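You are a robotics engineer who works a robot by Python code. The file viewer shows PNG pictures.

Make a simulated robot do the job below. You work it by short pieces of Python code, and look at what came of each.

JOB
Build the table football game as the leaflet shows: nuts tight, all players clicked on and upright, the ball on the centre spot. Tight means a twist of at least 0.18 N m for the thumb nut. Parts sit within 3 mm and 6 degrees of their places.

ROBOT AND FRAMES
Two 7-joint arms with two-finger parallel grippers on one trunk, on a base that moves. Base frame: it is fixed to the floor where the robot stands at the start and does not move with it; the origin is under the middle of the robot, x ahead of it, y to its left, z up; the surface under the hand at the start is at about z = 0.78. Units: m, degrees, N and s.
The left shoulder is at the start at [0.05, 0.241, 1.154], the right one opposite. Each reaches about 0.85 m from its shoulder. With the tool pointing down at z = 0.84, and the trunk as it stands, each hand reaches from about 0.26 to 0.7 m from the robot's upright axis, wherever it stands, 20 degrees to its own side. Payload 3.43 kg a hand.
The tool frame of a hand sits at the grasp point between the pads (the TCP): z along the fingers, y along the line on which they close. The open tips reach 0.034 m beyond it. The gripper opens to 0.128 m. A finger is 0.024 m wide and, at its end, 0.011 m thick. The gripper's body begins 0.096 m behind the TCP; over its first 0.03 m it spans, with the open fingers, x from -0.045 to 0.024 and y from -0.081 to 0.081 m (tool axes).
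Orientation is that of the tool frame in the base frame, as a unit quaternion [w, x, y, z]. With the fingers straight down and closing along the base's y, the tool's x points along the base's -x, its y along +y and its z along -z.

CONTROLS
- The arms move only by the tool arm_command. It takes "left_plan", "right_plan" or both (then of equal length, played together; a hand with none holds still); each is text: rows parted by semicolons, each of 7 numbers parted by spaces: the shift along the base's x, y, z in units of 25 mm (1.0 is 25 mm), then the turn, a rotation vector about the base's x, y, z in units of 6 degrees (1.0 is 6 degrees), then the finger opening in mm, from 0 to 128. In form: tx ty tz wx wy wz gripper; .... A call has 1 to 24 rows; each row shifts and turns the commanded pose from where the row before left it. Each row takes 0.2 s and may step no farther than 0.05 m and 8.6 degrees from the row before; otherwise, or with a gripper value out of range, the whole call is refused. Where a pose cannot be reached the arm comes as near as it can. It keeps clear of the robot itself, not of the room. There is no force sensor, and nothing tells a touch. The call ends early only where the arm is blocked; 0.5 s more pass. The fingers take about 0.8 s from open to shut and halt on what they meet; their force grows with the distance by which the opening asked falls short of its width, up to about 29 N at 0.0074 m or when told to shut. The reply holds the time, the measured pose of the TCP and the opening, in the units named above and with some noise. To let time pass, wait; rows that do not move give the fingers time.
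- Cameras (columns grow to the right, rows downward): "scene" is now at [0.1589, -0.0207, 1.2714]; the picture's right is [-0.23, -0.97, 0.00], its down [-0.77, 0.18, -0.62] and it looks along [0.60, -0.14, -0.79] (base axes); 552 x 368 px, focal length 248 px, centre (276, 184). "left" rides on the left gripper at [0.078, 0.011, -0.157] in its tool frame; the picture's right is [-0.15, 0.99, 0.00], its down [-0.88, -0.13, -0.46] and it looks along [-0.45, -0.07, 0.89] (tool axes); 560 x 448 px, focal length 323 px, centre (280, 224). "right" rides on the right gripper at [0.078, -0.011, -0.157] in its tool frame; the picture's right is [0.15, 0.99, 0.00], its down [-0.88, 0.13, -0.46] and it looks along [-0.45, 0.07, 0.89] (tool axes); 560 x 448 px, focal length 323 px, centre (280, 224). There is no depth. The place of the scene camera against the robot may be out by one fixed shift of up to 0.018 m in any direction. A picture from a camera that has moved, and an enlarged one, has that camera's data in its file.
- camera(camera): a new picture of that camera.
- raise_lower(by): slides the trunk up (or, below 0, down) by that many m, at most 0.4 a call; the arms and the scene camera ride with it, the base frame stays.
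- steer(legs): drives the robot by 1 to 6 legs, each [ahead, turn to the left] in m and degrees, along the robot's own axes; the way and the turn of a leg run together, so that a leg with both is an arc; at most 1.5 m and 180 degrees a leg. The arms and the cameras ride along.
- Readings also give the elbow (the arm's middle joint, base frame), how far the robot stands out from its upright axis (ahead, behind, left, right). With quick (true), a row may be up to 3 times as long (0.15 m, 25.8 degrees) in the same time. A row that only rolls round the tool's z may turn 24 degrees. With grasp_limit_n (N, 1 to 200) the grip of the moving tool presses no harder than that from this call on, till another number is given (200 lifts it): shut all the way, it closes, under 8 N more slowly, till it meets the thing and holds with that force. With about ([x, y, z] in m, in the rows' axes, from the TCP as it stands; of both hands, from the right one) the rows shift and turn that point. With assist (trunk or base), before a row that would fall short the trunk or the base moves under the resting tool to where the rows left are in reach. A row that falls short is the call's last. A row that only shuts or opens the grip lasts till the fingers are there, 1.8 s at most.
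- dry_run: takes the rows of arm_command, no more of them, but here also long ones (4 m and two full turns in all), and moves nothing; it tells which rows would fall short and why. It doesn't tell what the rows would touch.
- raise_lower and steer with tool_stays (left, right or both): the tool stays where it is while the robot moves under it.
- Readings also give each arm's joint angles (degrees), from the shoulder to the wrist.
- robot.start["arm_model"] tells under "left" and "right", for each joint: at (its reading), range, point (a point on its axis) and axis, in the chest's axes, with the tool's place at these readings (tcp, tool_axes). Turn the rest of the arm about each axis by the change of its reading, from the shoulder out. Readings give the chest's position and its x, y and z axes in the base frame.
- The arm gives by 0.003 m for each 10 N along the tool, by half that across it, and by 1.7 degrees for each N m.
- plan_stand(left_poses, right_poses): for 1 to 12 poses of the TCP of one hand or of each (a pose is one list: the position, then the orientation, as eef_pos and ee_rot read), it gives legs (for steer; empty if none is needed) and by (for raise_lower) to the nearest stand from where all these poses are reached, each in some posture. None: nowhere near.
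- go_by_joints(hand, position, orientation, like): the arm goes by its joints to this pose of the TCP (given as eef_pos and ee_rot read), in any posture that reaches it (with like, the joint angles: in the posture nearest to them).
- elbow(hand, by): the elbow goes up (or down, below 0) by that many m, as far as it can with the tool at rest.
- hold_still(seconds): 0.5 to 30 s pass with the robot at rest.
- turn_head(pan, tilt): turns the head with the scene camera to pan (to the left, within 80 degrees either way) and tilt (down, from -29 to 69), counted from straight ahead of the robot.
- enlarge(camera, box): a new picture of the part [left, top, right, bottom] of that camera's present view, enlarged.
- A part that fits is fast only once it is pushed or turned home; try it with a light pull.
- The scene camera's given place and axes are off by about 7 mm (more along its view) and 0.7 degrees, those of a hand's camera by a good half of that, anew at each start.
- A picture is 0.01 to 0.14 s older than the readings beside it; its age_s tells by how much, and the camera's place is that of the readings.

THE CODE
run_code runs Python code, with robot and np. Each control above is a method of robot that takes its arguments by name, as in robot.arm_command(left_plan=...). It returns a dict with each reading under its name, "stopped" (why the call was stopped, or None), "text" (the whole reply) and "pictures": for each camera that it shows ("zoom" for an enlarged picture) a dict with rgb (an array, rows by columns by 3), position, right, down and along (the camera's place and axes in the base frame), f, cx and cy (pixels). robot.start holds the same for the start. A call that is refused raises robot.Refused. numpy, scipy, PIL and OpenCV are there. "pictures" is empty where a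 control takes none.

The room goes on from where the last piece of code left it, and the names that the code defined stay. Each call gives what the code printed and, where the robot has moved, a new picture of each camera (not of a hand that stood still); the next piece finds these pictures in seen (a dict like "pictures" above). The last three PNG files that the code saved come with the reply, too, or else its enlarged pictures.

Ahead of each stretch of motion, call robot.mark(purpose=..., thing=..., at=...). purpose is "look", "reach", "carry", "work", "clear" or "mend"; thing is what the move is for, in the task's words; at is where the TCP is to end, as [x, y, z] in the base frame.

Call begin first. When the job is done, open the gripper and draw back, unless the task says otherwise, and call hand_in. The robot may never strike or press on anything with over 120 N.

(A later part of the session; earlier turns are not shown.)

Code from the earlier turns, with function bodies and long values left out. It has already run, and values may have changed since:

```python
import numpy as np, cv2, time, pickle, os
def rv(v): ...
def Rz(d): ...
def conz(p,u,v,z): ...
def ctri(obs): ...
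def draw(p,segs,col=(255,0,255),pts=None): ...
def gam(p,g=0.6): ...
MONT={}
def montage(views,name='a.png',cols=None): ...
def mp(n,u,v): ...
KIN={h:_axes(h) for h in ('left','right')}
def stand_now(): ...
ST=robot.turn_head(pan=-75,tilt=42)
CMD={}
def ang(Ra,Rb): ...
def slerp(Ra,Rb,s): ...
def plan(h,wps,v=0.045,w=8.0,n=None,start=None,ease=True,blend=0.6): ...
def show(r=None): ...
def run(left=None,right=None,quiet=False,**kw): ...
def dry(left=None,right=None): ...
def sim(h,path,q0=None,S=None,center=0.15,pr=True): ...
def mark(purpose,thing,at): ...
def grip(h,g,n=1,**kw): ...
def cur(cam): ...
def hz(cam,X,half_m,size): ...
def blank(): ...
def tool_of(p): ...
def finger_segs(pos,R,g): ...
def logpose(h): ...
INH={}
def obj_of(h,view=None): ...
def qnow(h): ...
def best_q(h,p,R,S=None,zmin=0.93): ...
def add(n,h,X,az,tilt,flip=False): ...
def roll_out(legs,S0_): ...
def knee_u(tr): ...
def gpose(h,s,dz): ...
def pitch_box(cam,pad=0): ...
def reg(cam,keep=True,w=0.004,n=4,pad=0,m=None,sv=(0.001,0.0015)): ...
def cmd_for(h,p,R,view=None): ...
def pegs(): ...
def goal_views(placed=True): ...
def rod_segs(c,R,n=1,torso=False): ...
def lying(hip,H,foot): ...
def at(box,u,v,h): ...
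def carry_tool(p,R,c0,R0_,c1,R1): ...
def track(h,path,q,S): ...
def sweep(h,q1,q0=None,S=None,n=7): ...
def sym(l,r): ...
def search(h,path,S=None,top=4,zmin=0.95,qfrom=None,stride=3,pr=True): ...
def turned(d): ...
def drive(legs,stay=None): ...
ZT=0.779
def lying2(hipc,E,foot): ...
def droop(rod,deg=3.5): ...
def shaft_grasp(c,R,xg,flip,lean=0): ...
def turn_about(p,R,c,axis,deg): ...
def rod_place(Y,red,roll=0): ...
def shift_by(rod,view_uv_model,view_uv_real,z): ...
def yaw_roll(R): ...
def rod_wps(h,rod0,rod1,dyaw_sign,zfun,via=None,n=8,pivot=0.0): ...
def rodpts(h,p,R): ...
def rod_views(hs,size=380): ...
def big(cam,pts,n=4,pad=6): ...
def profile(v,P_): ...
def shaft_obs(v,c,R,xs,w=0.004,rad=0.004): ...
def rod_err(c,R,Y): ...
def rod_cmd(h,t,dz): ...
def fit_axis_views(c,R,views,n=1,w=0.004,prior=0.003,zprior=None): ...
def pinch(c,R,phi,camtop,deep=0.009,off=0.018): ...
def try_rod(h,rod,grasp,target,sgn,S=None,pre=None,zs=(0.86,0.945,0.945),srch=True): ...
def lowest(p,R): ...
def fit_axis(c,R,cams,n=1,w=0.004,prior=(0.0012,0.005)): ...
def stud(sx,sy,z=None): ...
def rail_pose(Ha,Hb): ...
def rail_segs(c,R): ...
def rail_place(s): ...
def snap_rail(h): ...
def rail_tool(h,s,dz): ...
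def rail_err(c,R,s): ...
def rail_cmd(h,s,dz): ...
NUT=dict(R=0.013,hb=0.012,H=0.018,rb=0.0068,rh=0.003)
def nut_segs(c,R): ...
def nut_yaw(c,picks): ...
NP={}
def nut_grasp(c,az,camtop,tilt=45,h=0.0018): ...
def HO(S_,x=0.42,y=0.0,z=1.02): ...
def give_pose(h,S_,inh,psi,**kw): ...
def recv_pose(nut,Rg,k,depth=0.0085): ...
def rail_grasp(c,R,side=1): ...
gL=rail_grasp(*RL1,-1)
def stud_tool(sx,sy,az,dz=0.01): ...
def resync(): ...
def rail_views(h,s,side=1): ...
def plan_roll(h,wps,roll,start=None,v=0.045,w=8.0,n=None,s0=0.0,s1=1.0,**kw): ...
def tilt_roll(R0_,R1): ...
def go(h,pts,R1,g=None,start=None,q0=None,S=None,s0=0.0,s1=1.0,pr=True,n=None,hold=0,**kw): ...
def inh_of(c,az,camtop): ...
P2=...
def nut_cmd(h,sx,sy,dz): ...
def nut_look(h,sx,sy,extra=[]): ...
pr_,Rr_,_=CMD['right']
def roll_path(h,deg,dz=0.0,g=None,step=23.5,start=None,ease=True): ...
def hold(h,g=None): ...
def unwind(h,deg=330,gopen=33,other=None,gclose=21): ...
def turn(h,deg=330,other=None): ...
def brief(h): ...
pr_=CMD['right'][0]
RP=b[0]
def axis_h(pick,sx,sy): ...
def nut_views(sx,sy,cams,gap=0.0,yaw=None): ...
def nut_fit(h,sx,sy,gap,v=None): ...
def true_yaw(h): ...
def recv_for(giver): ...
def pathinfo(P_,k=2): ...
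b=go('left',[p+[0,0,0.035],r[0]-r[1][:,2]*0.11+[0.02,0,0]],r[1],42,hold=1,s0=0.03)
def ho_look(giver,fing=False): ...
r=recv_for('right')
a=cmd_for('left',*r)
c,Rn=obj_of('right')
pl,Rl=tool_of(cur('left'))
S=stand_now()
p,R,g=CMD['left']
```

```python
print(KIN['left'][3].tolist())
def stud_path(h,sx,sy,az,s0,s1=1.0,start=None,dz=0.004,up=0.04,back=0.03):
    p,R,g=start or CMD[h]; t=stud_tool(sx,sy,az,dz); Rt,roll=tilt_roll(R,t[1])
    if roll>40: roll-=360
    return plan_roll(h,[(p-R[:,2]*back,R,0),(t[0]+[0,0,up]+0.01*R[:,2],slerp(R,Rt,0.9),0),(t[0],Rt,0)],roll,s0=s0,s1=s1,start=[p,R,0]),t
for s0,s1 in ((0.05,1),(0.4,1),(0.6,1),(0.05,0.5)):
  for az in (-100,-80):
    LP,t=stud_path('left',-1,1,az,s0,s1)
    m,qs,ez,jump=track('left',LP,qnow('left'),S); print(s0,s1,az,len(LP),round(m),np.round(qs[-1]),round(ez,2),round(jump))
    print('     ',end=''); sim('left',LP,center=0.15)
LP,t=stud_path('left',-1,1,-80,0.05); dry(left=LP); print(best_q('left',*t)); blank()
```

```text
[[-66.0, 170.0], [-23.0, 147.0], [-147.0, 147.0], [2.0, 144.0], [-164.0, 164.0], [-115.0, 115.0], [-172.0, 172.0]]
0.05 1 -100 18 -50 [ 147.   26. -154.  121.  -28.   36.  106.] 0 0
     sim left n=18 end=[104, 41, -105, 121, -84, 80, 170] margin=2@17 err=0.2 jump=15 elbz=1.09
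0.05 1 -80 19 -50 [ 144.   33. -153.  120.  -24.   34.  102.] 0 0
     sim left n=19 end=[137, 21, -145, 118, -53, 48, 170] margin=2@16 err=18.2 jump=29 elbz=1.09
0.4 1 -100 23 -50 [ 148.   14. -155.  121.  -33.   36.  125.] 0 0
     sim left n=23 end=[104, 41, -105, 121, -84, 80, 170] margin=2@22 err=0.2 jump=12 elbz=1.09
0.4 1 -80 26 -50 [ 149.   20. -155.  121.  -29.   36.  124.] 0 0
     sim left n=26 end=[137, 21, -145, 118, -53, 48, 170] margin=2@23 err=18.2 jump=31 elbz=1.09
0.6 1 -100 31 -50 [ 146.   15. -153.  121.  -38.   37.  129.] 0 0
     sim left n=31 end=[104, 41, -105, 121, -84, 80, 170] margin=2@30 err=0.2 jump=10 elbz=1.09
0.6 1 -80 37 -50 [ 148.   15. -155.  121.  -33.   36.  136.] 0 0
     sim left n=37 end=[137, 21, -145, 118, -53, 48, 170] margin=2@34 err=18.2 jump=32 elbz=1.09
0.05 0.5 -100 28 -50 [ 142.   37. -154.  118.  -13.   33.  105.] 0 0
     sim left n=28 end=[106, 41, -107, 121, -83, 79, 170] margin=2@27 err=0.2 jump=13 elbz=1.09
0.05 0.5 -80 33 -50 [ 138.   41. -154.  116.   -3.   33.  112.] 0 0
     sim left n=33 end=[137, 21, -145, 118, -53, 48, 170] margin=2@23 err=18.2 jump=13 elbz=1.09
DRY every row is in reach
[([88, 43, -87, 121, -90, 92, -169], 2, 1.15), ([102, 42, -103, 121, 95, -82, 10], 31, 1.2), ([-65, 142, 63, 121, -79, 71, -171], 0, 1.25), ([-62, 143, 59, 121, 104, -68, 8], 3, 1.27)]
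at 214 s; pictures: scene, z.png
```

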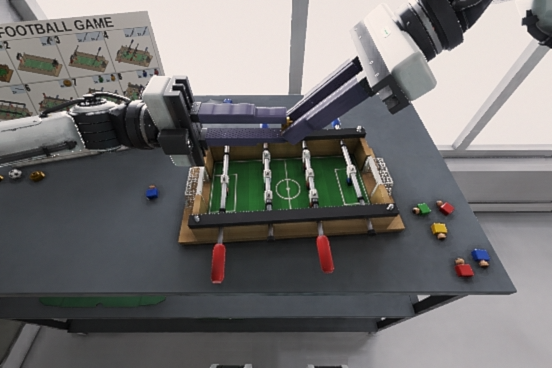

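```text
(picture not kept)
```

```python
p,R,g=CMD['left']; res=[]
for az in (-110,-100):
  t=stud_tool(-1,1,az,0.004); Rt,roll=tilt_roll(R,t[1])
  for dx in (0,0.06,0.12):
    for dy in (-0.06,0,0.06):
      for f in (0.5,0.9):
        for lean in (-25,0,25):
            Rm_=rv(Rz(S[2])[:,1]*np.radians(-lean))@slerp(R,Rt,f)
            wps=[(p-R[:,2]*0.03,R,0),(t[0]+[dx,dy,0.05],Rm_,0),(t[0]+[0,0,0.02],Rt,0),(t[0],Rt,0)]
            LP=plan_roll('left',wps,roll,s0=0.05); m,qs,ez,jump=track('left',LP,qnow('left'),S)
            if m>0: res.append((len(LP),az,dx,dy,f,lean,round(m),np.round(qs[-1]).astype(int).tolist(),round(jump)))
res.sort(key=lambda x:x[0]+abs(x[7][2]+100)*0.25)
for x in res[:14]: print(x)
```

```text
(20, -110, 0, 0.06, 0.5, 25, 13, [114, 39, -116, 121, -79, 72, 159], 15)
(17, -110, 0, 0.06, 0.5, 0, 17, [126, 32, -130, 121, -71, 60, 155], 13)
(21, -100, 0, 0.06, 0.5, 25, 3, [115, 38, -117, 121, -79, 71, 169], 15)
(18, -100, 0, 0.06, 0.5, 0, 7, [127, 31, -132, 121, -70, 59, 165], 13)
(17, -110, 0.06, 0.06, 0.5, 0, 10, [132, 27, -137, 121, -65, 53, 152], 13)
(20, -110, 0.06, 0.06, 0.5, 25, 15, [121, 35, -125, 121, -75, 65, 157], 16)
(21, -100, 0.06, 0.06, 0.5, 25, 5, [122, 34, -126, 121, -74, 64, 167], 15)
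(17, -110, 0.12, 0.06, 0.5, 0, 3, [137, 22, -144, 121, -59, 47, 148], 14)
(18, -100, 0.06, 0.06, 0.5, 0, 7, [133, 26, -140, 121, -63, 51, 161], 13)
(20, -110, 0.12, 0.06, 0.5, 25, 13, [129, 29, -134, 121, -68, 56, 154], 16)
(18, -100, 0.12, 0.06, 0.5, 0, 1, [139, 19, -146, 121, -55, 44, 155], 13)
(20, -110, 0, 0, 0.5, 25, 5, [134, 25, -140, 121, -63, 51, 151], 16)
(21, -100, 0.12, 0.06, 0.5, 25, 9, [131, 28, -137, 121, -66, 54, 163], 15)
(21, -100, 0, 0, 0.5, 25, 2, [136, 23, -142, 121, -60, 48, 159], 15)
at 214 s; pictures: none, as the robot has not moved
```

```python
t=stud_tool(-1,1,-107,0.004); Rt,roll=tilt_roll(R,t[1]); Rm_=rv(Rz(S[2])[:,1]*np.radians(-25))@slerp(R,Rt,0.5)
LP=plan_roll('left',[(p-R[:,2]*0.03,R,0),(t[0]+[0,0.06,0.055],Rm_,0),(t[0]+[0,0,0.02],Rt,0),(t[0],Rt,0)],roll,s0=0.05)
ql=sim('left',LP,center=0); pathinfo(LP)
SP=[(t[0],t[1]@Rz(a),0) for a in range(15,331,15)]; sim('left',SP,q0=ql,center=0)
inhL=inh_of(np.zeros(3),0,True)
gL,nL=give_pose('left',S,inhL,90,x=0.44); fw=Rz(S[2])[:,0]; rR=recv_pose(nL,gL[1],1 if gL[1][:,1]@fw>0 else -1); print(np.round(rR[0],3),np.round(rR[1].T,2))
pr_,Rr_,_=CMD['right']
b=go('right',[pr_-Rr_[:,2]*0.04,rR[0]-rR[1][:,2]*0.12],rR[1],42,start=[pr_,Rr_,42],hold=1,s0=0.1); RP=b[0]; pathinfo(RP)
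P2=plan('right',[(rR[0],rR[1],42)],start=RP[-1]); qr=sim('right',P2,q0=b[2][-1],center=0)
for sx in (1,-1):
  for az in (-30,-60,-90,-120,-150):
        P3,t3=stud_path('right',sx,-1,az,0.05,start=[rR[0],rR[1],0])
        m,qs,ez,jump=track('right',P3,qr,S); print(sx,az,len(P3),round(m),np.round(qs[-1]) if len(qs) else None,round(ez,2),round(jump))
blank()
```

```text
sim left n=20 end=[115, 38, -117, 121, -79, 71, 162] margin=8@11 err=0.1 jump=15 elbz=1.10
[ 0.572 -0.261  1.018] tipz 0.997 z [-0.22 -0.98 -0.01] cam [ 0.694 -0.127  1.019]
[ 0.566 -0.217  1.01 ] tipz 0.985 z [-0.18 -0.97 -0.15] cam [ 0.683 -0.08   1.029]
[ 0.555 -0.18   1.001] tipz 0.97 z [-0.11 -0.94 -0.31] cam [ 0.662 -0.039  1.041]
[ 0.545 -0.142  0.992] tipz 0.957 z [-0.02 -0.89 -0.46] cam [0.638 0.001 1.052]
[ 0.534 -0.104  0.982] tipz 0.945 z [ 0.08 -0.81 -0.59] cam [0.609 0.039 1.063]
[ 0.528 -0.09   0.974] tipz 0.934 z [ 0.13 -0.69 -0.71] cam [0.591 0.049 1.071]
[ 0.528 -0.104  0.966] tipz 0.925 z [ 0.12 -0.54 -0.84] cam [0.584 0.027 1.077]
[ 0.528 -0.118  0.958] tipz 0.917 z [ 0.09 -0.36 -0.93] cam [0.576 0.002 1.085]
[ 0.528 -0.132  0.95 ] tipz 0.912 z [ 0.04 -0.17 -0.98] cam [ 0.567 -0.028  1.093]
[ 0.528 -0.143  0.934] tipz 0.9 z [ 0.   -0.01 -1.  ] cam [ 0.557 -0.057  1.09 ]
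sim left n=22 end=[102, 42, -103, 121, -84, 81, -167] margin=5@21 err=0.2 jump=15 elbz=1.20
[ 0.556 -0.327  1.02 ] [[ 0.98 -0.22 -0.  ]
 [-0.    0.   -1.  ]
 [ 0.22  0.98 -0.  ]]
  go right n=15 roll=90 m=42 ez=1.04 jump=5 [42, 61, -51, 97, -20, 62, -3]
[ 0.552 -0.343  1.045] tipz 1.012 z [ 0.15  0.69 -0.71] cam [ 0.542 -0.39   1.22 ]
[ 0.547 -0.366  1.058] tipz 1.024 z [ 0.16  0.73 -0.67] cam [ 0.548 -0.425  1.229]
[ 0.544 -0.381  1.054] tipz 1.02 z [ 0.18  0.8  -0.57] cam [ 0.56  -0.467  1.212]
[ 0.541 -0.394  1.047] tipz 1.012 z [ 0.19  0.87 -0.46] cam [ 0.571 -0.509  1.183]
[ 0.538 -0.408  1.04 ] tipz 1.006 z [ 0.2   0.92 -0.34] cam [ 0.579 -0.548  1.146]
[ 0.535 -0.421  1.032] tipz 1.002 z [ 0.21  0.95 -0.22] cam [ 0.584 -0.58   1.103]
[ 0.532 -0.435  1.025] tipz 1.0 z [ 0.22  0.97 -0.09] cam [ 0.585 -0.605  1.055]
[ 0.53  -0.444  1.02 ] tipz 1.0 z [ 0.22  0.98 -0.  ] cam [ 0.584 -0.617  1.02 ]
sim right n=4 end=[47, 49, -59, 103, -29, 45, 4] margin=41@3 err=0.0 jump=6 elbz=1.01
1 -30 25 20 [  87.   20.  -81.   54.  -97.   94. -130.] 1.02 8
1 -60 21 21 [  87.   21.  -83.   54.  -95.   93. -100.] 1.02 8
1 -90 19 22 [ 88.  21. -86.  54. -93.  92. -70.] 1.02 7
1 -120 16 24 [ 90.  21. -88.  54. -91.  91. -40.] 1.02 6
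1 -150 14 25 [ 91.  21. -91.  54. -89.  90. -10.] 1.02 6
-1 -30 25 14 [ 75.  49. -71. 118. -95. 101. -96.] 1.02 6
-1 -60 21 16 [ 77.  50. -74. 118. -95.  99. -66.] 1.02 5
-1 -90 19 17 [ 79.  50. -77. 118. -94.  98. -36.] 1.02 5
-1 -120 16 19 [ 82.  50. -80. 118. -93.  96.  -6.] 1.02 6
-1 -150 14 21 [ 85.  51. -83. 118. -92.  94.  24.] 1.02 6
at 214 s; pictures: z.png
```

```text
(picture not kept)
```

```python
mark('carry','thumb nut',LP[-1][0])
grip('right',42,quiet=True)
run(left=LP,right=RP)
nut_look('left',-1,1)
```

```text
l p=[ 0.5276 -0.1432  0.9232] err=[-0.6  0.6  0.7] rot=[ 0.04 -0.25  0.01] g=24.5 q=[114, 39, -116, 121, -79, 72, 162] elb=[0.5  0.14 1.25]
r p=[ 0.5299 -0.4443  1.0171] err=[-0.1 -0.3 -2.9] rot=[-0.1  -0.15 -0.26] g=42.3 q=[42, 62, -52, 97, -19, 62, -4] elb=[ 0.18 -0.74  1.04]
t 219.4 stand [  0.1326  -0.2059 -12.5686   1.1518] stopped None
left reg n 69 of 69 med 0.013 dv [ 0.26  1.18  0.43 -0.4  -0.31 -1.38]
boss end - stud top [0.3 1.1 4.4] [ 0.0061  0.0004 -1.    ] cmd z 0.9225 tool z 0.9234
at 219 s; pictures: scene, right, left, a.png
```

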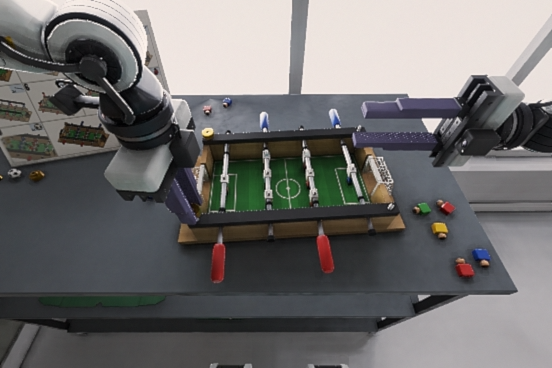

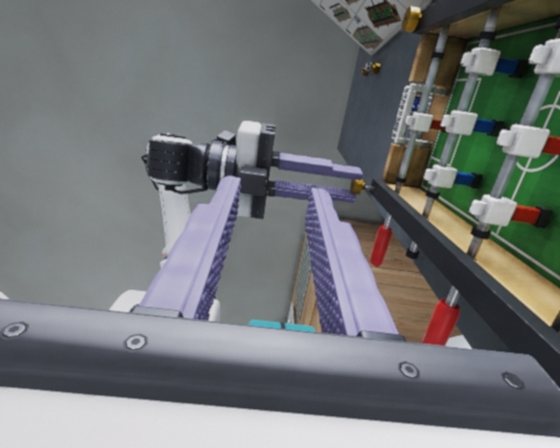

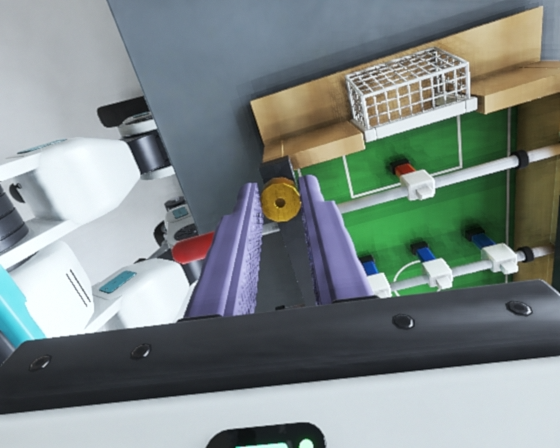

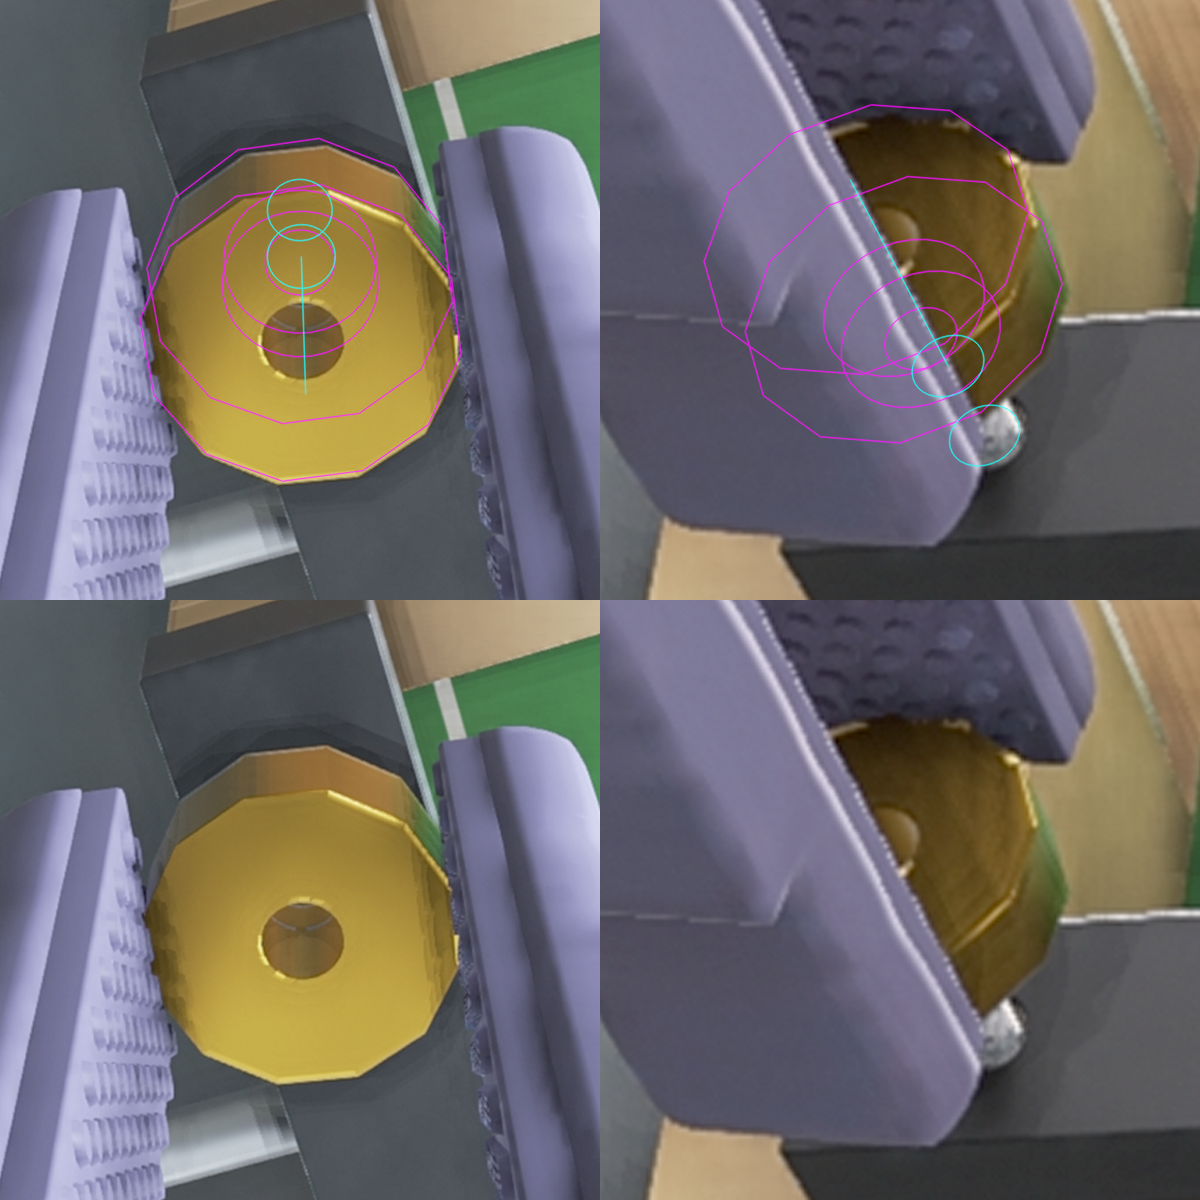

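```python
INH['left']=(np.array([-0.0006,0,0.0260]),INH['left'][1])
def nut_down(h,sx,sy):
    a=nut_cmd(h,sx,sy,0.0); print(np.round((a[0]-CMD[h][0])*1000,1))
    mark('work','thumb nut',a[0]-[0,0,0.0095])
    run(quiet=True,**{h:[(a[0]+[0,0,z],a[1],0) for z in (0.002,0,-0.003,-0.0065,-0.0095)]}); brief(h)
nut_down('left',-1,1); nut_look('left',-1,1)
```

```text
[ 0.  -0.7 -4.4]
  l t=220.8 err=[-0.3  0.8  2.5] yaw=0.17 g=24.5 q7=162
left reg n 65 of 65 med 0.011 dv [ 0.22  0.62  0.44 -0.   -0.29 -1.17]
boss end - stud top [-0.4  0.2 -7.4] [-0.0045  0.0081 -1.    ] cmd z 0.9086 tool z 0.9116
at 221 s; pictures: scene, left, a.png
```

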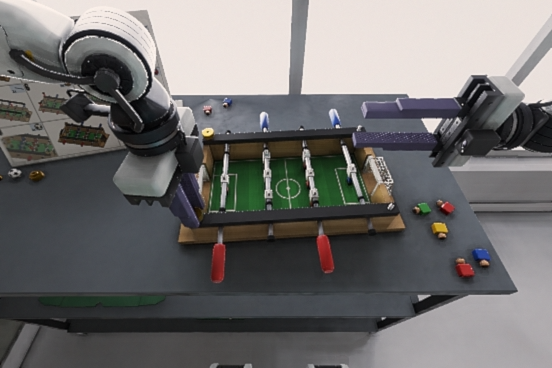

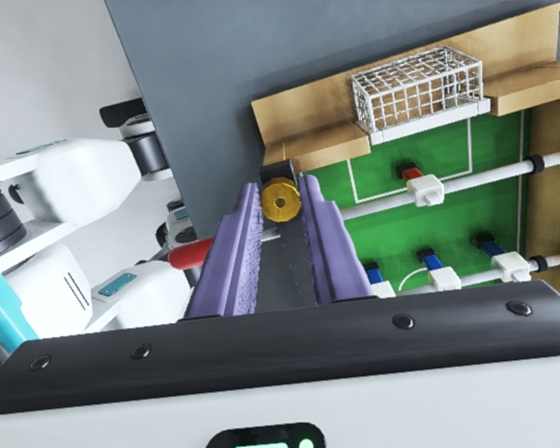

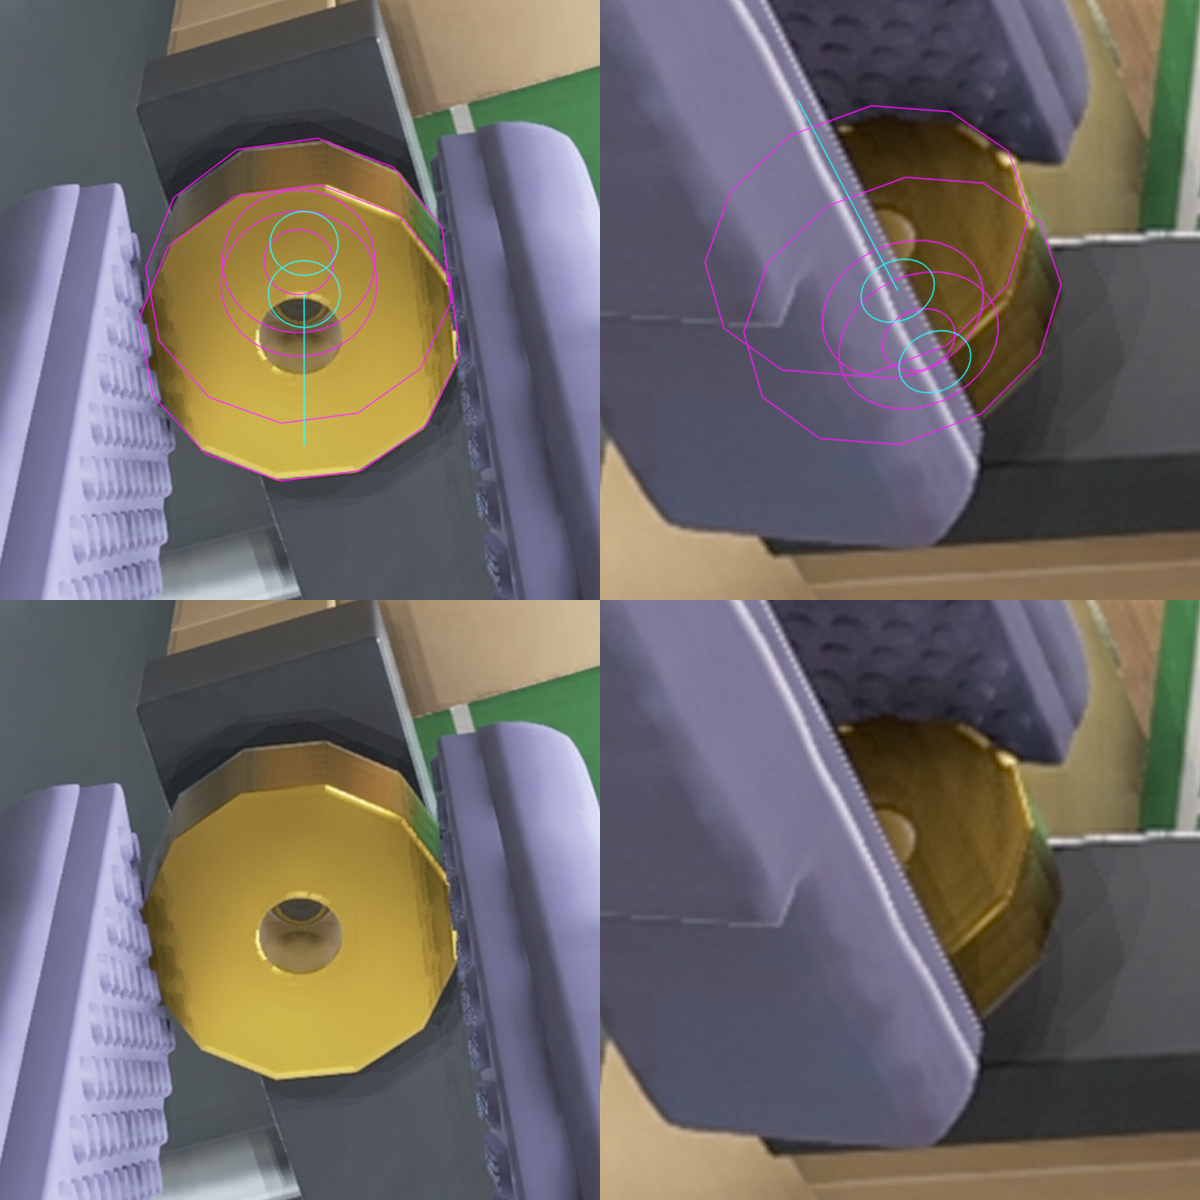

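```python
turn('left',327); brief('left'); nut_look('left',-1,1)
```

```text
l t=224.1 err=[-1.2  2.3  1.7] yaw=-0.06 g=24.5 q7=-164
left reg n 30 of 30 med 0.018 dv [ 0.17 -0.26 -0.21  0.18 -0.11 -0.69]
boss end - stud top [-0.6  0.2 -8.5] [-0.0056  0.0029 -1.    ] cmd z 0.9086 tool z 0.9105
at 224 s; pictures: scene, left, a.png
```

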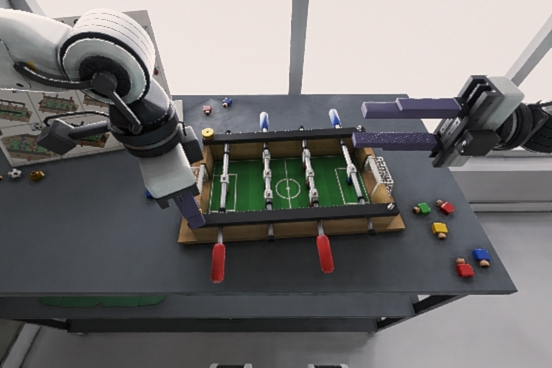

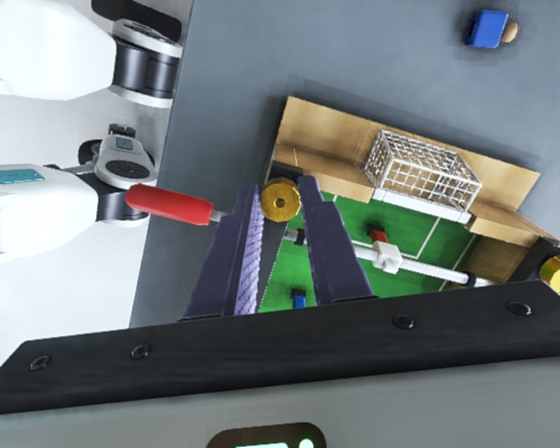

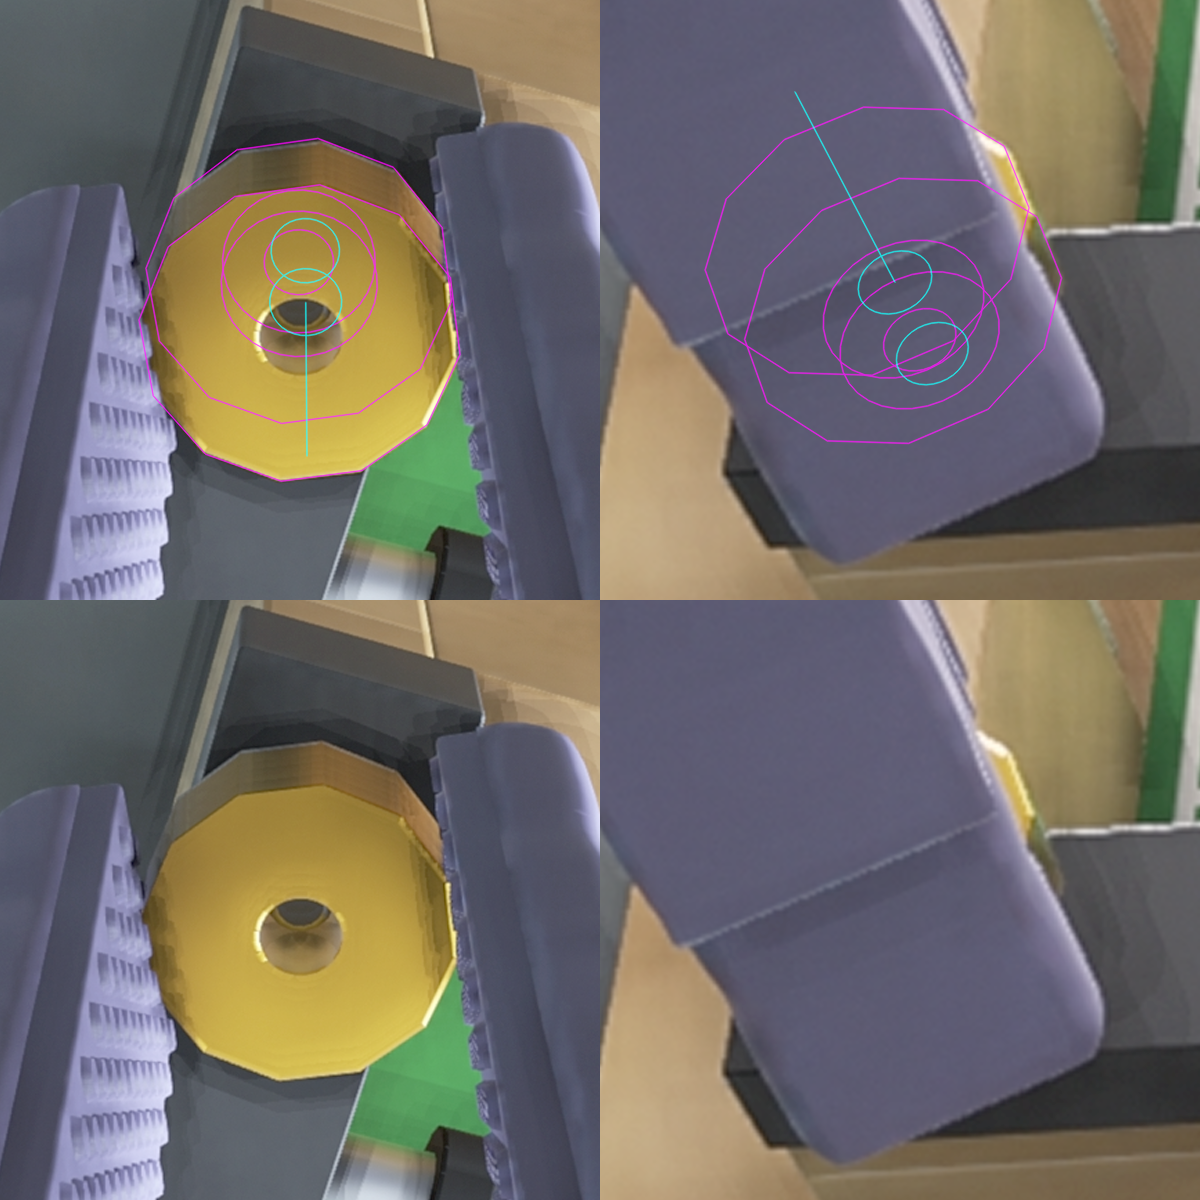

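```python
for k in range(3):
    unwind('left',gclose=0); turn('left'); brief('left')
reg('left',keep=False); y=nut_fit('left',-1,1,0.0008)
unwind('left',gclose=0); turn('left',240); brief('left')
reg('left',keep=False); logpose('left'); y=nut_fit('left',-1,1,0.0)
nut_views(-1,1,['left','scene'],0.0,y)
```

```text
l t=231.8 err=[-1.2  0.8  0.6] yaw=-0.31 g=24.4 q7=-164
  l t=239.7 err=[-1.1  0.6  0.6] yaw=-0.31 g=24.4 q7=-164
  l t=247.3 err=[-1.   1.1  1.1] yaw=-0.06 g=24.4 q7=-164
left reg n 30 of 30 med 0.022 dv [-0.72 -0.16  0.45 -0.04 -0.17 -0.88]
  nut flats against fingers -0.3 deg (ccw +), off -0.48,0.12 R 12.99 score 34.5
  l t=254.3 err=[-0.9  1.4  1.2] yaw=0.32 g=24.5 q7=-74
left reg n 99 of 99 med 0.045 dv [ 0.01 -1.29 -0.4  -0.27 -1.82  0.68]
left tool-cmd [-0.1  0.4  0.7] [0.16 0.12 0.31] cam-read [ 0.8  0.6 -0.5]
  nut flats against fingers 3.1 deg (ccw +), off -0.64,-0.22 R 12.99 score 36.9
at 254 s; pictures: scene, left, a.png
```

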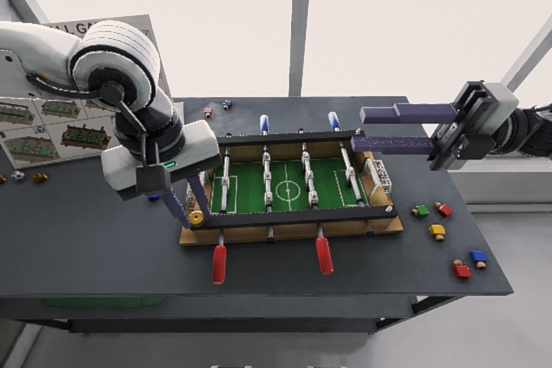

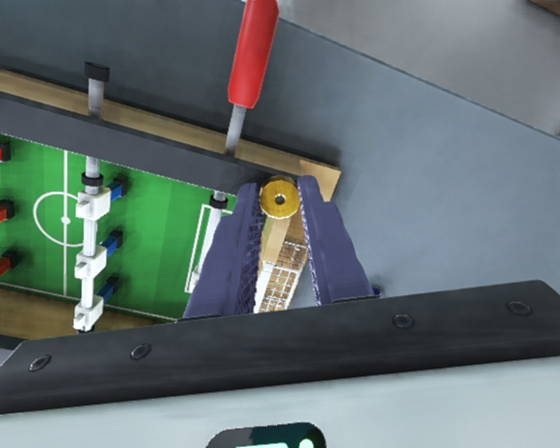

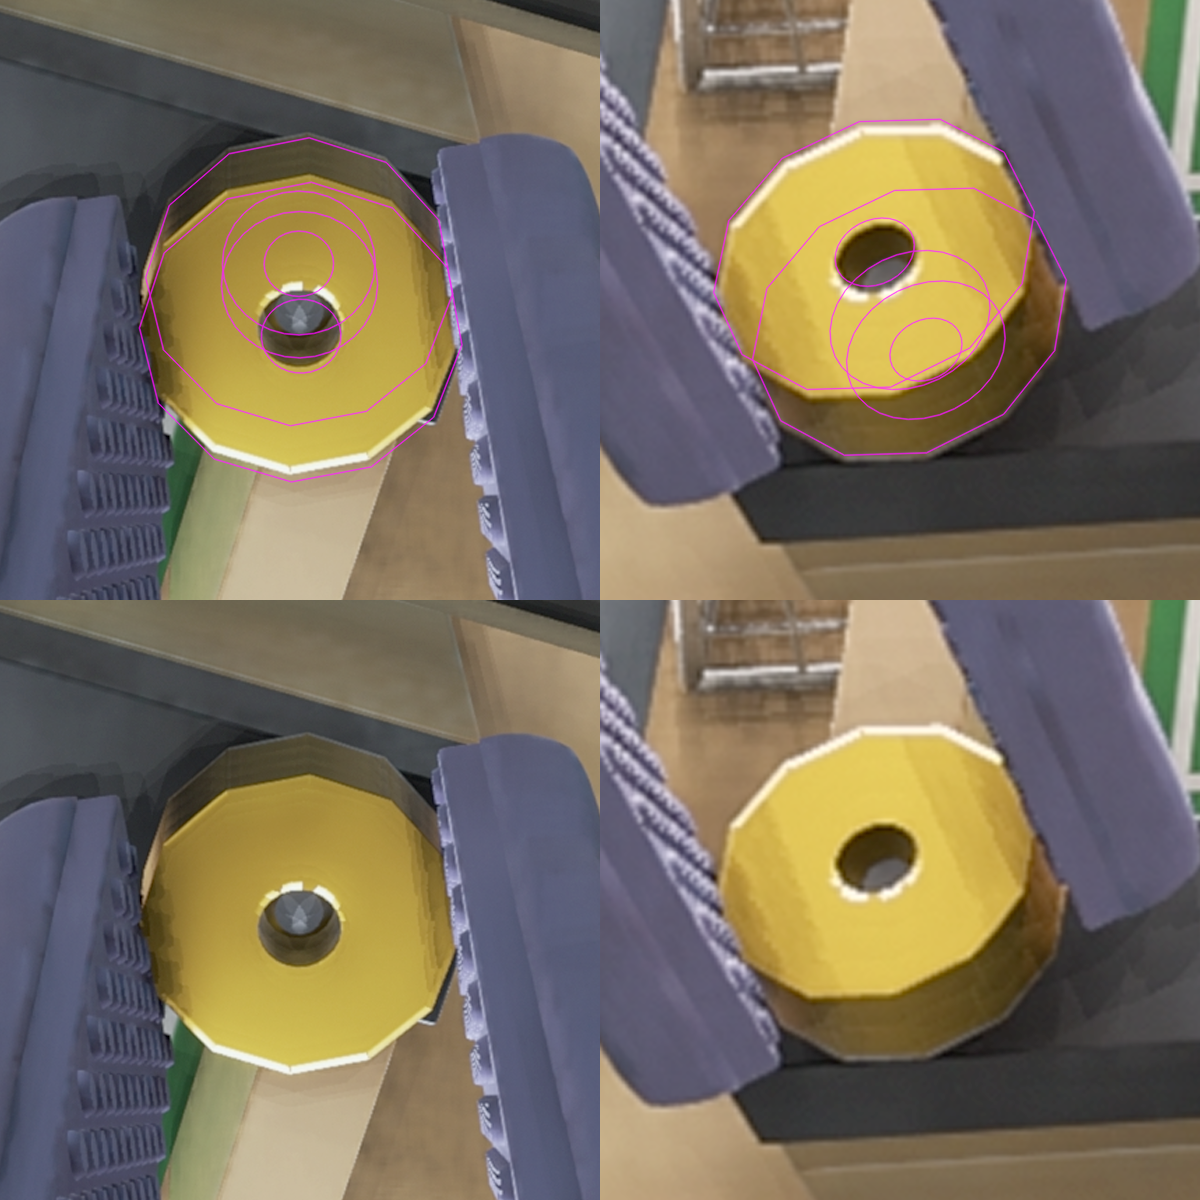

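```python
def finish_nut(h,sx,sy):
    ya=true_yaw(h); qa=qnow(h); grip(h,34,quiet=True); reg(h,keep=False); yb=true_yaw(h)
    print('spring back',round(ya-yb,2),'-> N m',round((ya-yb)/1.7,2),np.round(qnow(h)-qa,2))
y0=y; run(left=roll_path('left',15,step=8,ease=False),quiet=True); brief('left')
reg('left',keep=False); y=nut_fit('left',-1,1,0.0); print('nut turned',(y0-y+5)%30-5)
finish_nut('left',-1,1)
y=nut_fit('left',-1,1,0.0)
vs=[hz('scene',[0.79,0.305,0.785],0.085,(1000,600))]
montage([gam(draw(vs[0],nut_segs(*NP['n1'])+nut_segs(*NP['n2'])),0.7)],'a.png'); MA=MONT['a']; print(NP)
```

```text
l t=255.0 err=[-0.7  1.3  1.2] yaw=0.37 g=24.4 q7=-89
left reg n 87 of 87 med 0.07 dv [-0.26 -0.51 -0.08 -1.23 -0.79 -0.49]
  nut flats against fingers 4.3 deg (ccw +), off -0.51,0.01 R 13.02 score 37.1
nut turned 13.783265083324594
left reg n 91 of 91 med 0.078 dv [-0.48 -0.93 -0.46 -0.5   0.86 -0.24]
spring back 0.41 -> N m 0.24 [ 0.2 -0.1 -0.8 -0.1 -0.4 -0.7 -0.3]
  nut flats against fingers 4.2 deg (ccw +), off -0.55,0.05 R 13.01 score 41.6
{'n3': (array([ 1.0168, -0.1665,  0.779 ]), array([[ 0.9917, -0.1285,  0.    ],
       [ 0.1285,  0.9917,  0.    ],
       [ 0.    ,  0.    ,  1.    ]])), 'n2': (array([0.7817, 0.2549, 0.779 ]), array([[ 0.9965,  0.0836,  0.    ],
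       [-0.0836,  0.9965, -0.    ],
       [-0.    ,  0.    ,  1.    ]])), 'n1': (array([0.7954, 0.3529, 0.779 ]), array([[ 0.9912, -0.1321,  0.    ],
       [ 0.1321,  0.9912,  0.    ],
       [ 0.    ,  0.    ,  1.    ]])), 'n4': (array([ 0.3832, -0.5663,  0.779 ]), array([[ 0.9929, -0.1192,  0.    ],
       [ 0.1192,  0.9929,  0.    ],
       [ 0.    ,  0.    ,  1.    ]]))}
at 256 s; pictures: scene, left, a.png
```

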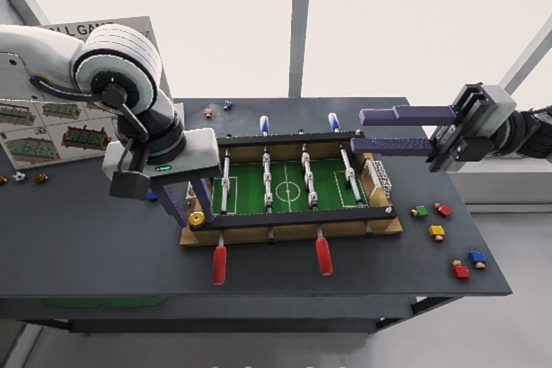

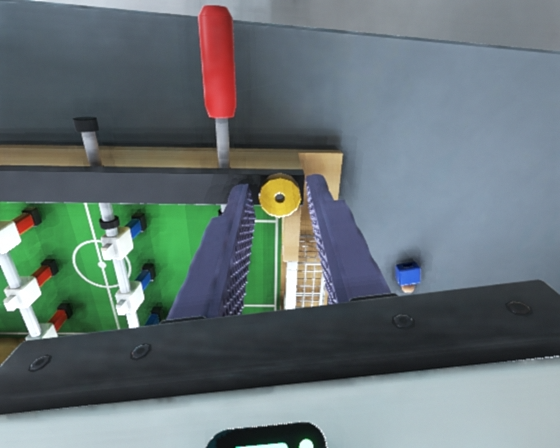

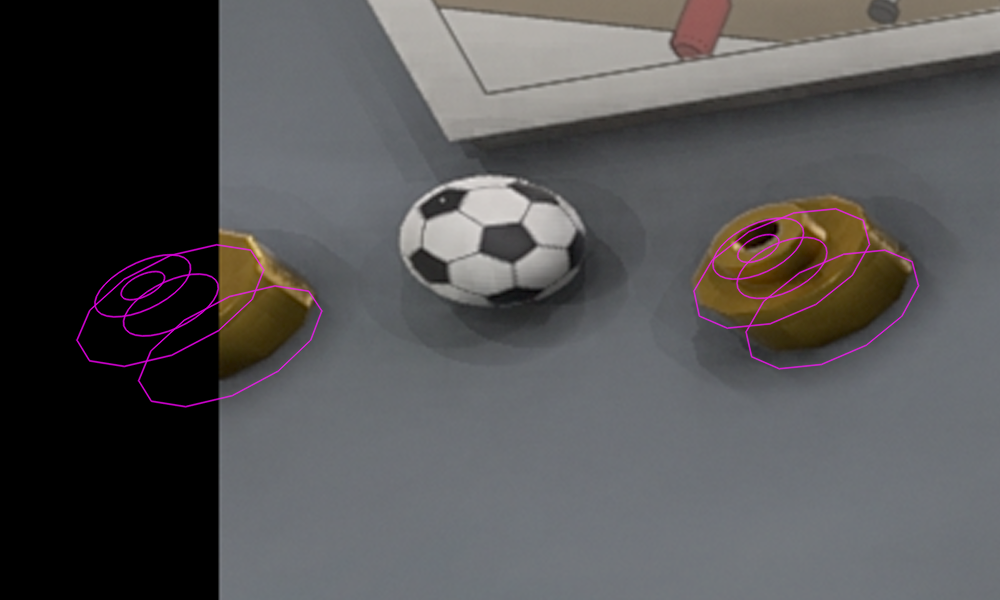

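```python
S=stand_now(); p,R,g=CMD['left']; c2=NP['n2'][0]
for camtop in (True,False):
    g2_=nut_grasp(c2,25.2,camtop); print('camtop',camtop)
    b=go('left',[p+[0,0,0.04],g2_[0]-g2_[1][:,2]*0.06+[0,0,0.04],g2_[0]+[0,0,0.02]],g2_[1],38,hold=1,s0=0.03)
    if b[1]<3: continue
    P2=plan('left',[(g2_[0],g2_[1],38)],start=b[0][-1]); m,qs,_,_=track('left',P2,b[2][-1],S)
    for x in (0.44,0.52):
      for psi in (0,30,60,90):
        gp,nt=give_pose('left',S,inh_of(c2,25.2,camtop),psi,x=x); print('   x',x,'psi',psi,end='')
        go('left',[g2_[0]+[-0.02,0,0.07],gp[0]],gp[1],0,start=[g2_[0],g2_[1],0],q0=qs[-1],hold=1,s0=0.1)
blank()
```

```text
camtop True
  go left n=27 roll=-204 m=16 ez=1.15 jump=13 [86, 77, -116, 94, -148, 46, 90]
   x 0.44 psi 0  go left n=16 roll=-50 m=-50 ez=0.00 jump=0 [92, 93, -116, 135, -166, 37, 126]
   x 0.44 psi 30  go left n=16 roll=-57 m=-50 ez=0.00 jump=0 [84, 61, -97, 142, -161, 37, 178]
   x 0.44 psi 60  go left n=16 roll=-63 m=15 ez=1.15 jump=7 [97, 55, -95, 128, -99, 37, 157]
   x 0.44 psi 90  go left n=16 roll=-69 m=16 ez=1.15 jump=8 [97, 47, -92, 107, -59, 53, 142]
   x 0.52 psi 0  go left n=16 roll=-50 m=-50 ez=0.00 jump=0 [89, 84, -112, 131, -171, 34, 138]
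   x 0.52 psi 30  go left n=16 roll=-57 m=5 ez=1.13 jump=8 [81, 54, -91, 125, -149, 28, 167]
   x 0.52 psi 60  go left n=16 roll=-63 m=16 ez=1.15 jump=6 [95, 48, -93, 110, -86, 37, 139]
   x 0.52 psi 90  go left n=16 roll=-69 m=16 ez=1.15 jump=8 [95, 37, -90, 86, -54, 61, 131]
camtop False
  go left n=14 roll=-24 m=17 ez=1.16 jump=11 [91, 77, -122, 94, -147, 45, -88]
   x 0.44 psi 0  go left n=16 roll=-50 m=-50 ez=0.00 jump=0 [99, 93, -122, 135, -165, 37, -55]
   x 0.44 psi 30  go left n=16 roll=-57 m=-1 ez=1.15 jump=11 [86, 58, -100, 141, -165, 36, 4]
   x 0.44 psi 60  go left n=16 roll=-63 m=16 ez=1.16 jump=7 [102, 54, -101, 128, -99, 34, -22]
   x 0.44 psi 90  go left n=16 roll=-69 m=16 ez=1.16 jump=8 [101, 46, -97, 107, -55, 51, -40]
   x 0.52 psi 0  go left n=16 roll=-50 m=-50 ez=0.00 jump=0 [95, 84, -118, 131, -171, 34, -41]
   x 0.52 psi 30  go left n=16 roll=-57 m=13 ez=1.14 jump=9 [84, 53, -95, 125, -151, 27, -9]
   x 0.52 psi 60  go left n=16 roll=-63 m=16 ez=1.16 jump=7 [99, 48, -98, 110, -83, 34, -41]
   x 0.52 psi 90  go left n=16 roll=-69 m=16 ez=1.16 jump=8 [98, 37, -95, 86, -50, 58, -51]
at 256 s; pictures: z.png
```

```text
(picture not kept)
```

```python
g2_=nut_grasp(c2,25.2,False)
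b=go('left',[p+[0,0,0.04],g2_[0]-g2_[1][:,2]*0.05+[0,0,0.05],g2_[0]+[0,0,0.02]],g2_[1],38,hold=1,s0=0.03); LP=b[0]; pathinfo(LP,1)
assert min(x[0][2]+(x[1]@[0.09,0,-0.157])[2] for x in LP)>0.87
mark('reach','thumb nut',g2_[0])
run(left=LP); logpose('left')
pl,Rl=tool_of(cur('left')); Sf=finger_segs(pl,Rl,ST['left_grip_width'])
montage([gam(draw(draw(hz(cm,c2+[0,0,0.008],0.04,800),nut_segs(*NP['n2'])),Sf,(0,255,255)),0.7) for cm in ('left','scene')],'a.png',2); MA=MONT['a']
```

```text
go left n=14 roll=-24 m=17 ez=1.15 jump=11 [91, 77, -122, 94, -147, 45, -88]
[ 0.53  -0.141  0.93 ] tipz 0.896 z [-0.  0. -1.] cam [ 0.44  -0.144  1.087]
[ 0.541 -0.121  0.945] tipz 0.911 z [ 0.03  0.02 -1.  ] cam [ 0.446 -0.129  1.099]
[ 0.562 -0.084  0.941] tipz 0.905 z [ 0.09  0.05 -0.99] cam [ 0.458 -0.099  1.088]
[ 0.582 -0.047  0.936] tipz 0.899 z [ 0.15  0.07 -0.99] cam [ 0.47  -0.069  1.076]
[ 0.602 -0.01   0.931] tipz 0.894 z [ 0.21  0.1  -0.97] cam [ 0.482 -0.039  1.064]
[0.622 0.026 0.926] tipz 0.889 z [ 0.27  0.13 -0.96] cam [ 0.495 -0.009  1.05 ]
[0.642 0.063 0.921] tipz 0.884 z [ 0.32  0.15 -0.93] cam [0.509 0.021 1.036]
[0.662 0.1   0.916] tipz 0.879 z [ 0.38  0.18 -0.91] cam [0.523 0.052 1.022]
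[0.682 0.136 0.911] tipz 0.875 z [ 0.43  0.2  -0.88] cam [0.538 0.083 1.007]
[0.703 0.173 0.907] tipz 0.87 z [ 0.48  0.23 -0.85] cam [0.554 0.114 0.992]
[0.723 0.21  0.902] tipz 0.866 z [ 0.53  0.25 -0.81] cam [0.571 0.146 0.976]
[0.742 0.234 0.882] tipz 0.848 z [ 0.58  0.27 -0.77] cam [0.587 0.165 0.946]
[0.76  0.245 0.848] tipz 0.815 z [ 0.62  0.29 -0.73] cam [0.603 0.172 0.9  ]
[0.768 0.248 0.833] tipz 0.801 z [ 0.64  0.3  -0.71] cam [0.61  0.174 0.881]
l p=[0.769  0.2487 0.8322] err=[ 1.4  0.5 -1.1] rot=[ 0.36 -0.01  0.21] g=38.6 q=[86, 78, -115, 94, -147, 46, -91] elb=[0.38 0.29 1.15]
r p=[ 0.53   -0.4445  1.0171] err=[ 0.  -0.5 -2.9] rot=[-0.26 -0.13 -0.26] g=42.3 q=[41, 62, -52, 96, -20, 62, -4] elb=[ 0.19 -0.74  1.05]
t 258.9 stand [  0.132   -0.2053 -12.5686   1.1595] stopped None
left tool-cmd [ 1.4  1.5 -0.5] [ 0.34 -0.01  0.13] cam-read [-0.1  2.6  1.3]
at 259 s; pictures: scene, left, a.png
```

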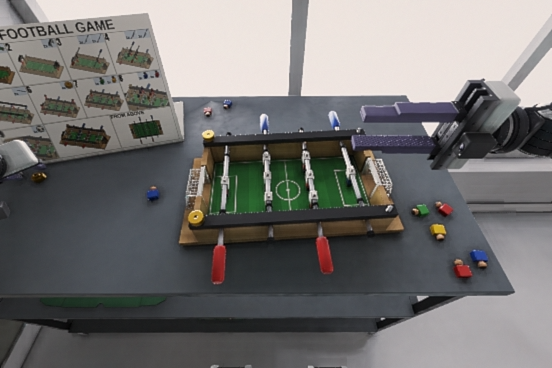

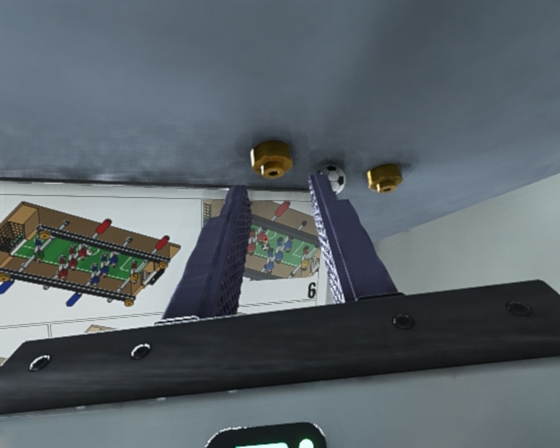

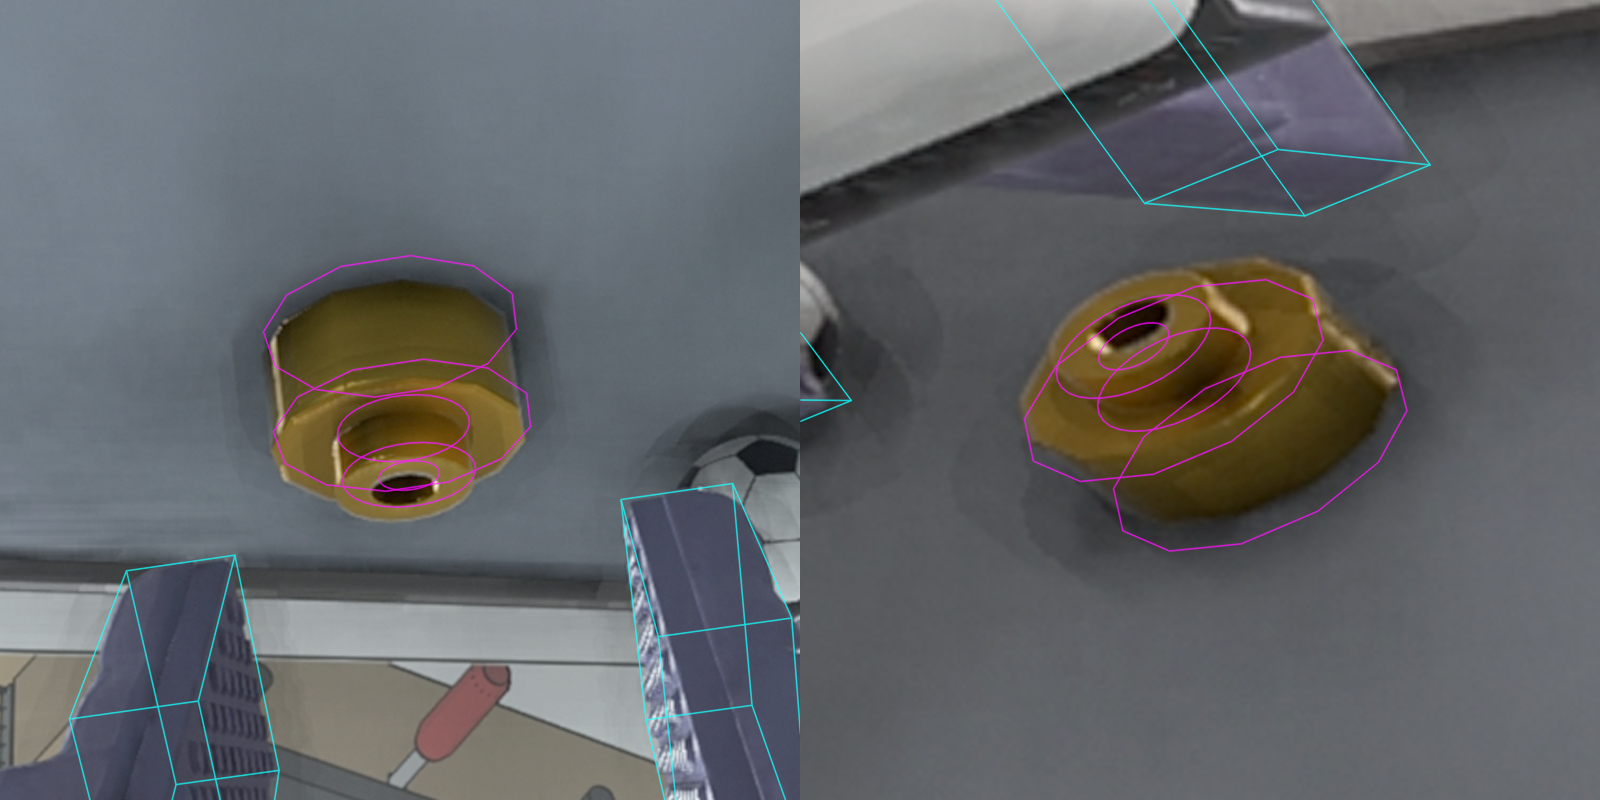

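```python
a_=conz(*mp(MA,405,489),ZT+NUT['H']); b_=conz(*mp(MA,1130,328),ZT+NUT['H']); print(a_,b_,ctri([mp(MA,405,489),mp(MA,1130,328)]))
c2n=np.r_[b_[:2]*0.6+a_[:2]*0.4,ZT]
yw=nut_yaw(c2n,[mp(MA,349,382),mp(MA,421,377),mp(MA,481,382),mp(MA,519,406),mp(MA,297,402),mp(MA,276,436)])
NP['n2']=(c2n,Rz(yw))
montage([gam(draw(draw(hz(cm,c2n+[0,0,0.008],0.03,700),nut_segs(*NP['n2'])),Sf,(0,255,255)),0.7) for cm in ('left','scene')]+[gam(draw(hz('left',NP['n1'][0]+[0,0,0.008],0.03,700),nut_segs(*NP['n1'])),0.7)],'a.png',3); MA=MONT['a']
```

```text
[0.7844 0.2553 0.7955] [0.7844 0.2561 0.7955] (array([0.7832, 0.2549, 0.7962]), [0.02, 0.36])
  yaw -5.3 [ 1.  1.  4.  4. -5. -8.] [13.8, 12.6, 13.0, 12.6, 14.4, 13.2]
at 259 s; pictures: none, as the robot has not moved
```

```python
montage([gam(draw(draw(hz(cm,c2n+[0,0,0.008],0.03,600),nut_segs(*NP['n2'])),Sf,(0,255,255)),0.7) for cm in ('left','scene')]+[gam(draw(hz('left',NP['n1'][0]+[0,0,0.008],0.03,600),nut_segs(*NP['n1'])),0.7)],'a.png',3); MA=MONT['a']; print('ok')
```

```text
ok
at 259 s; pictures: a.png
```

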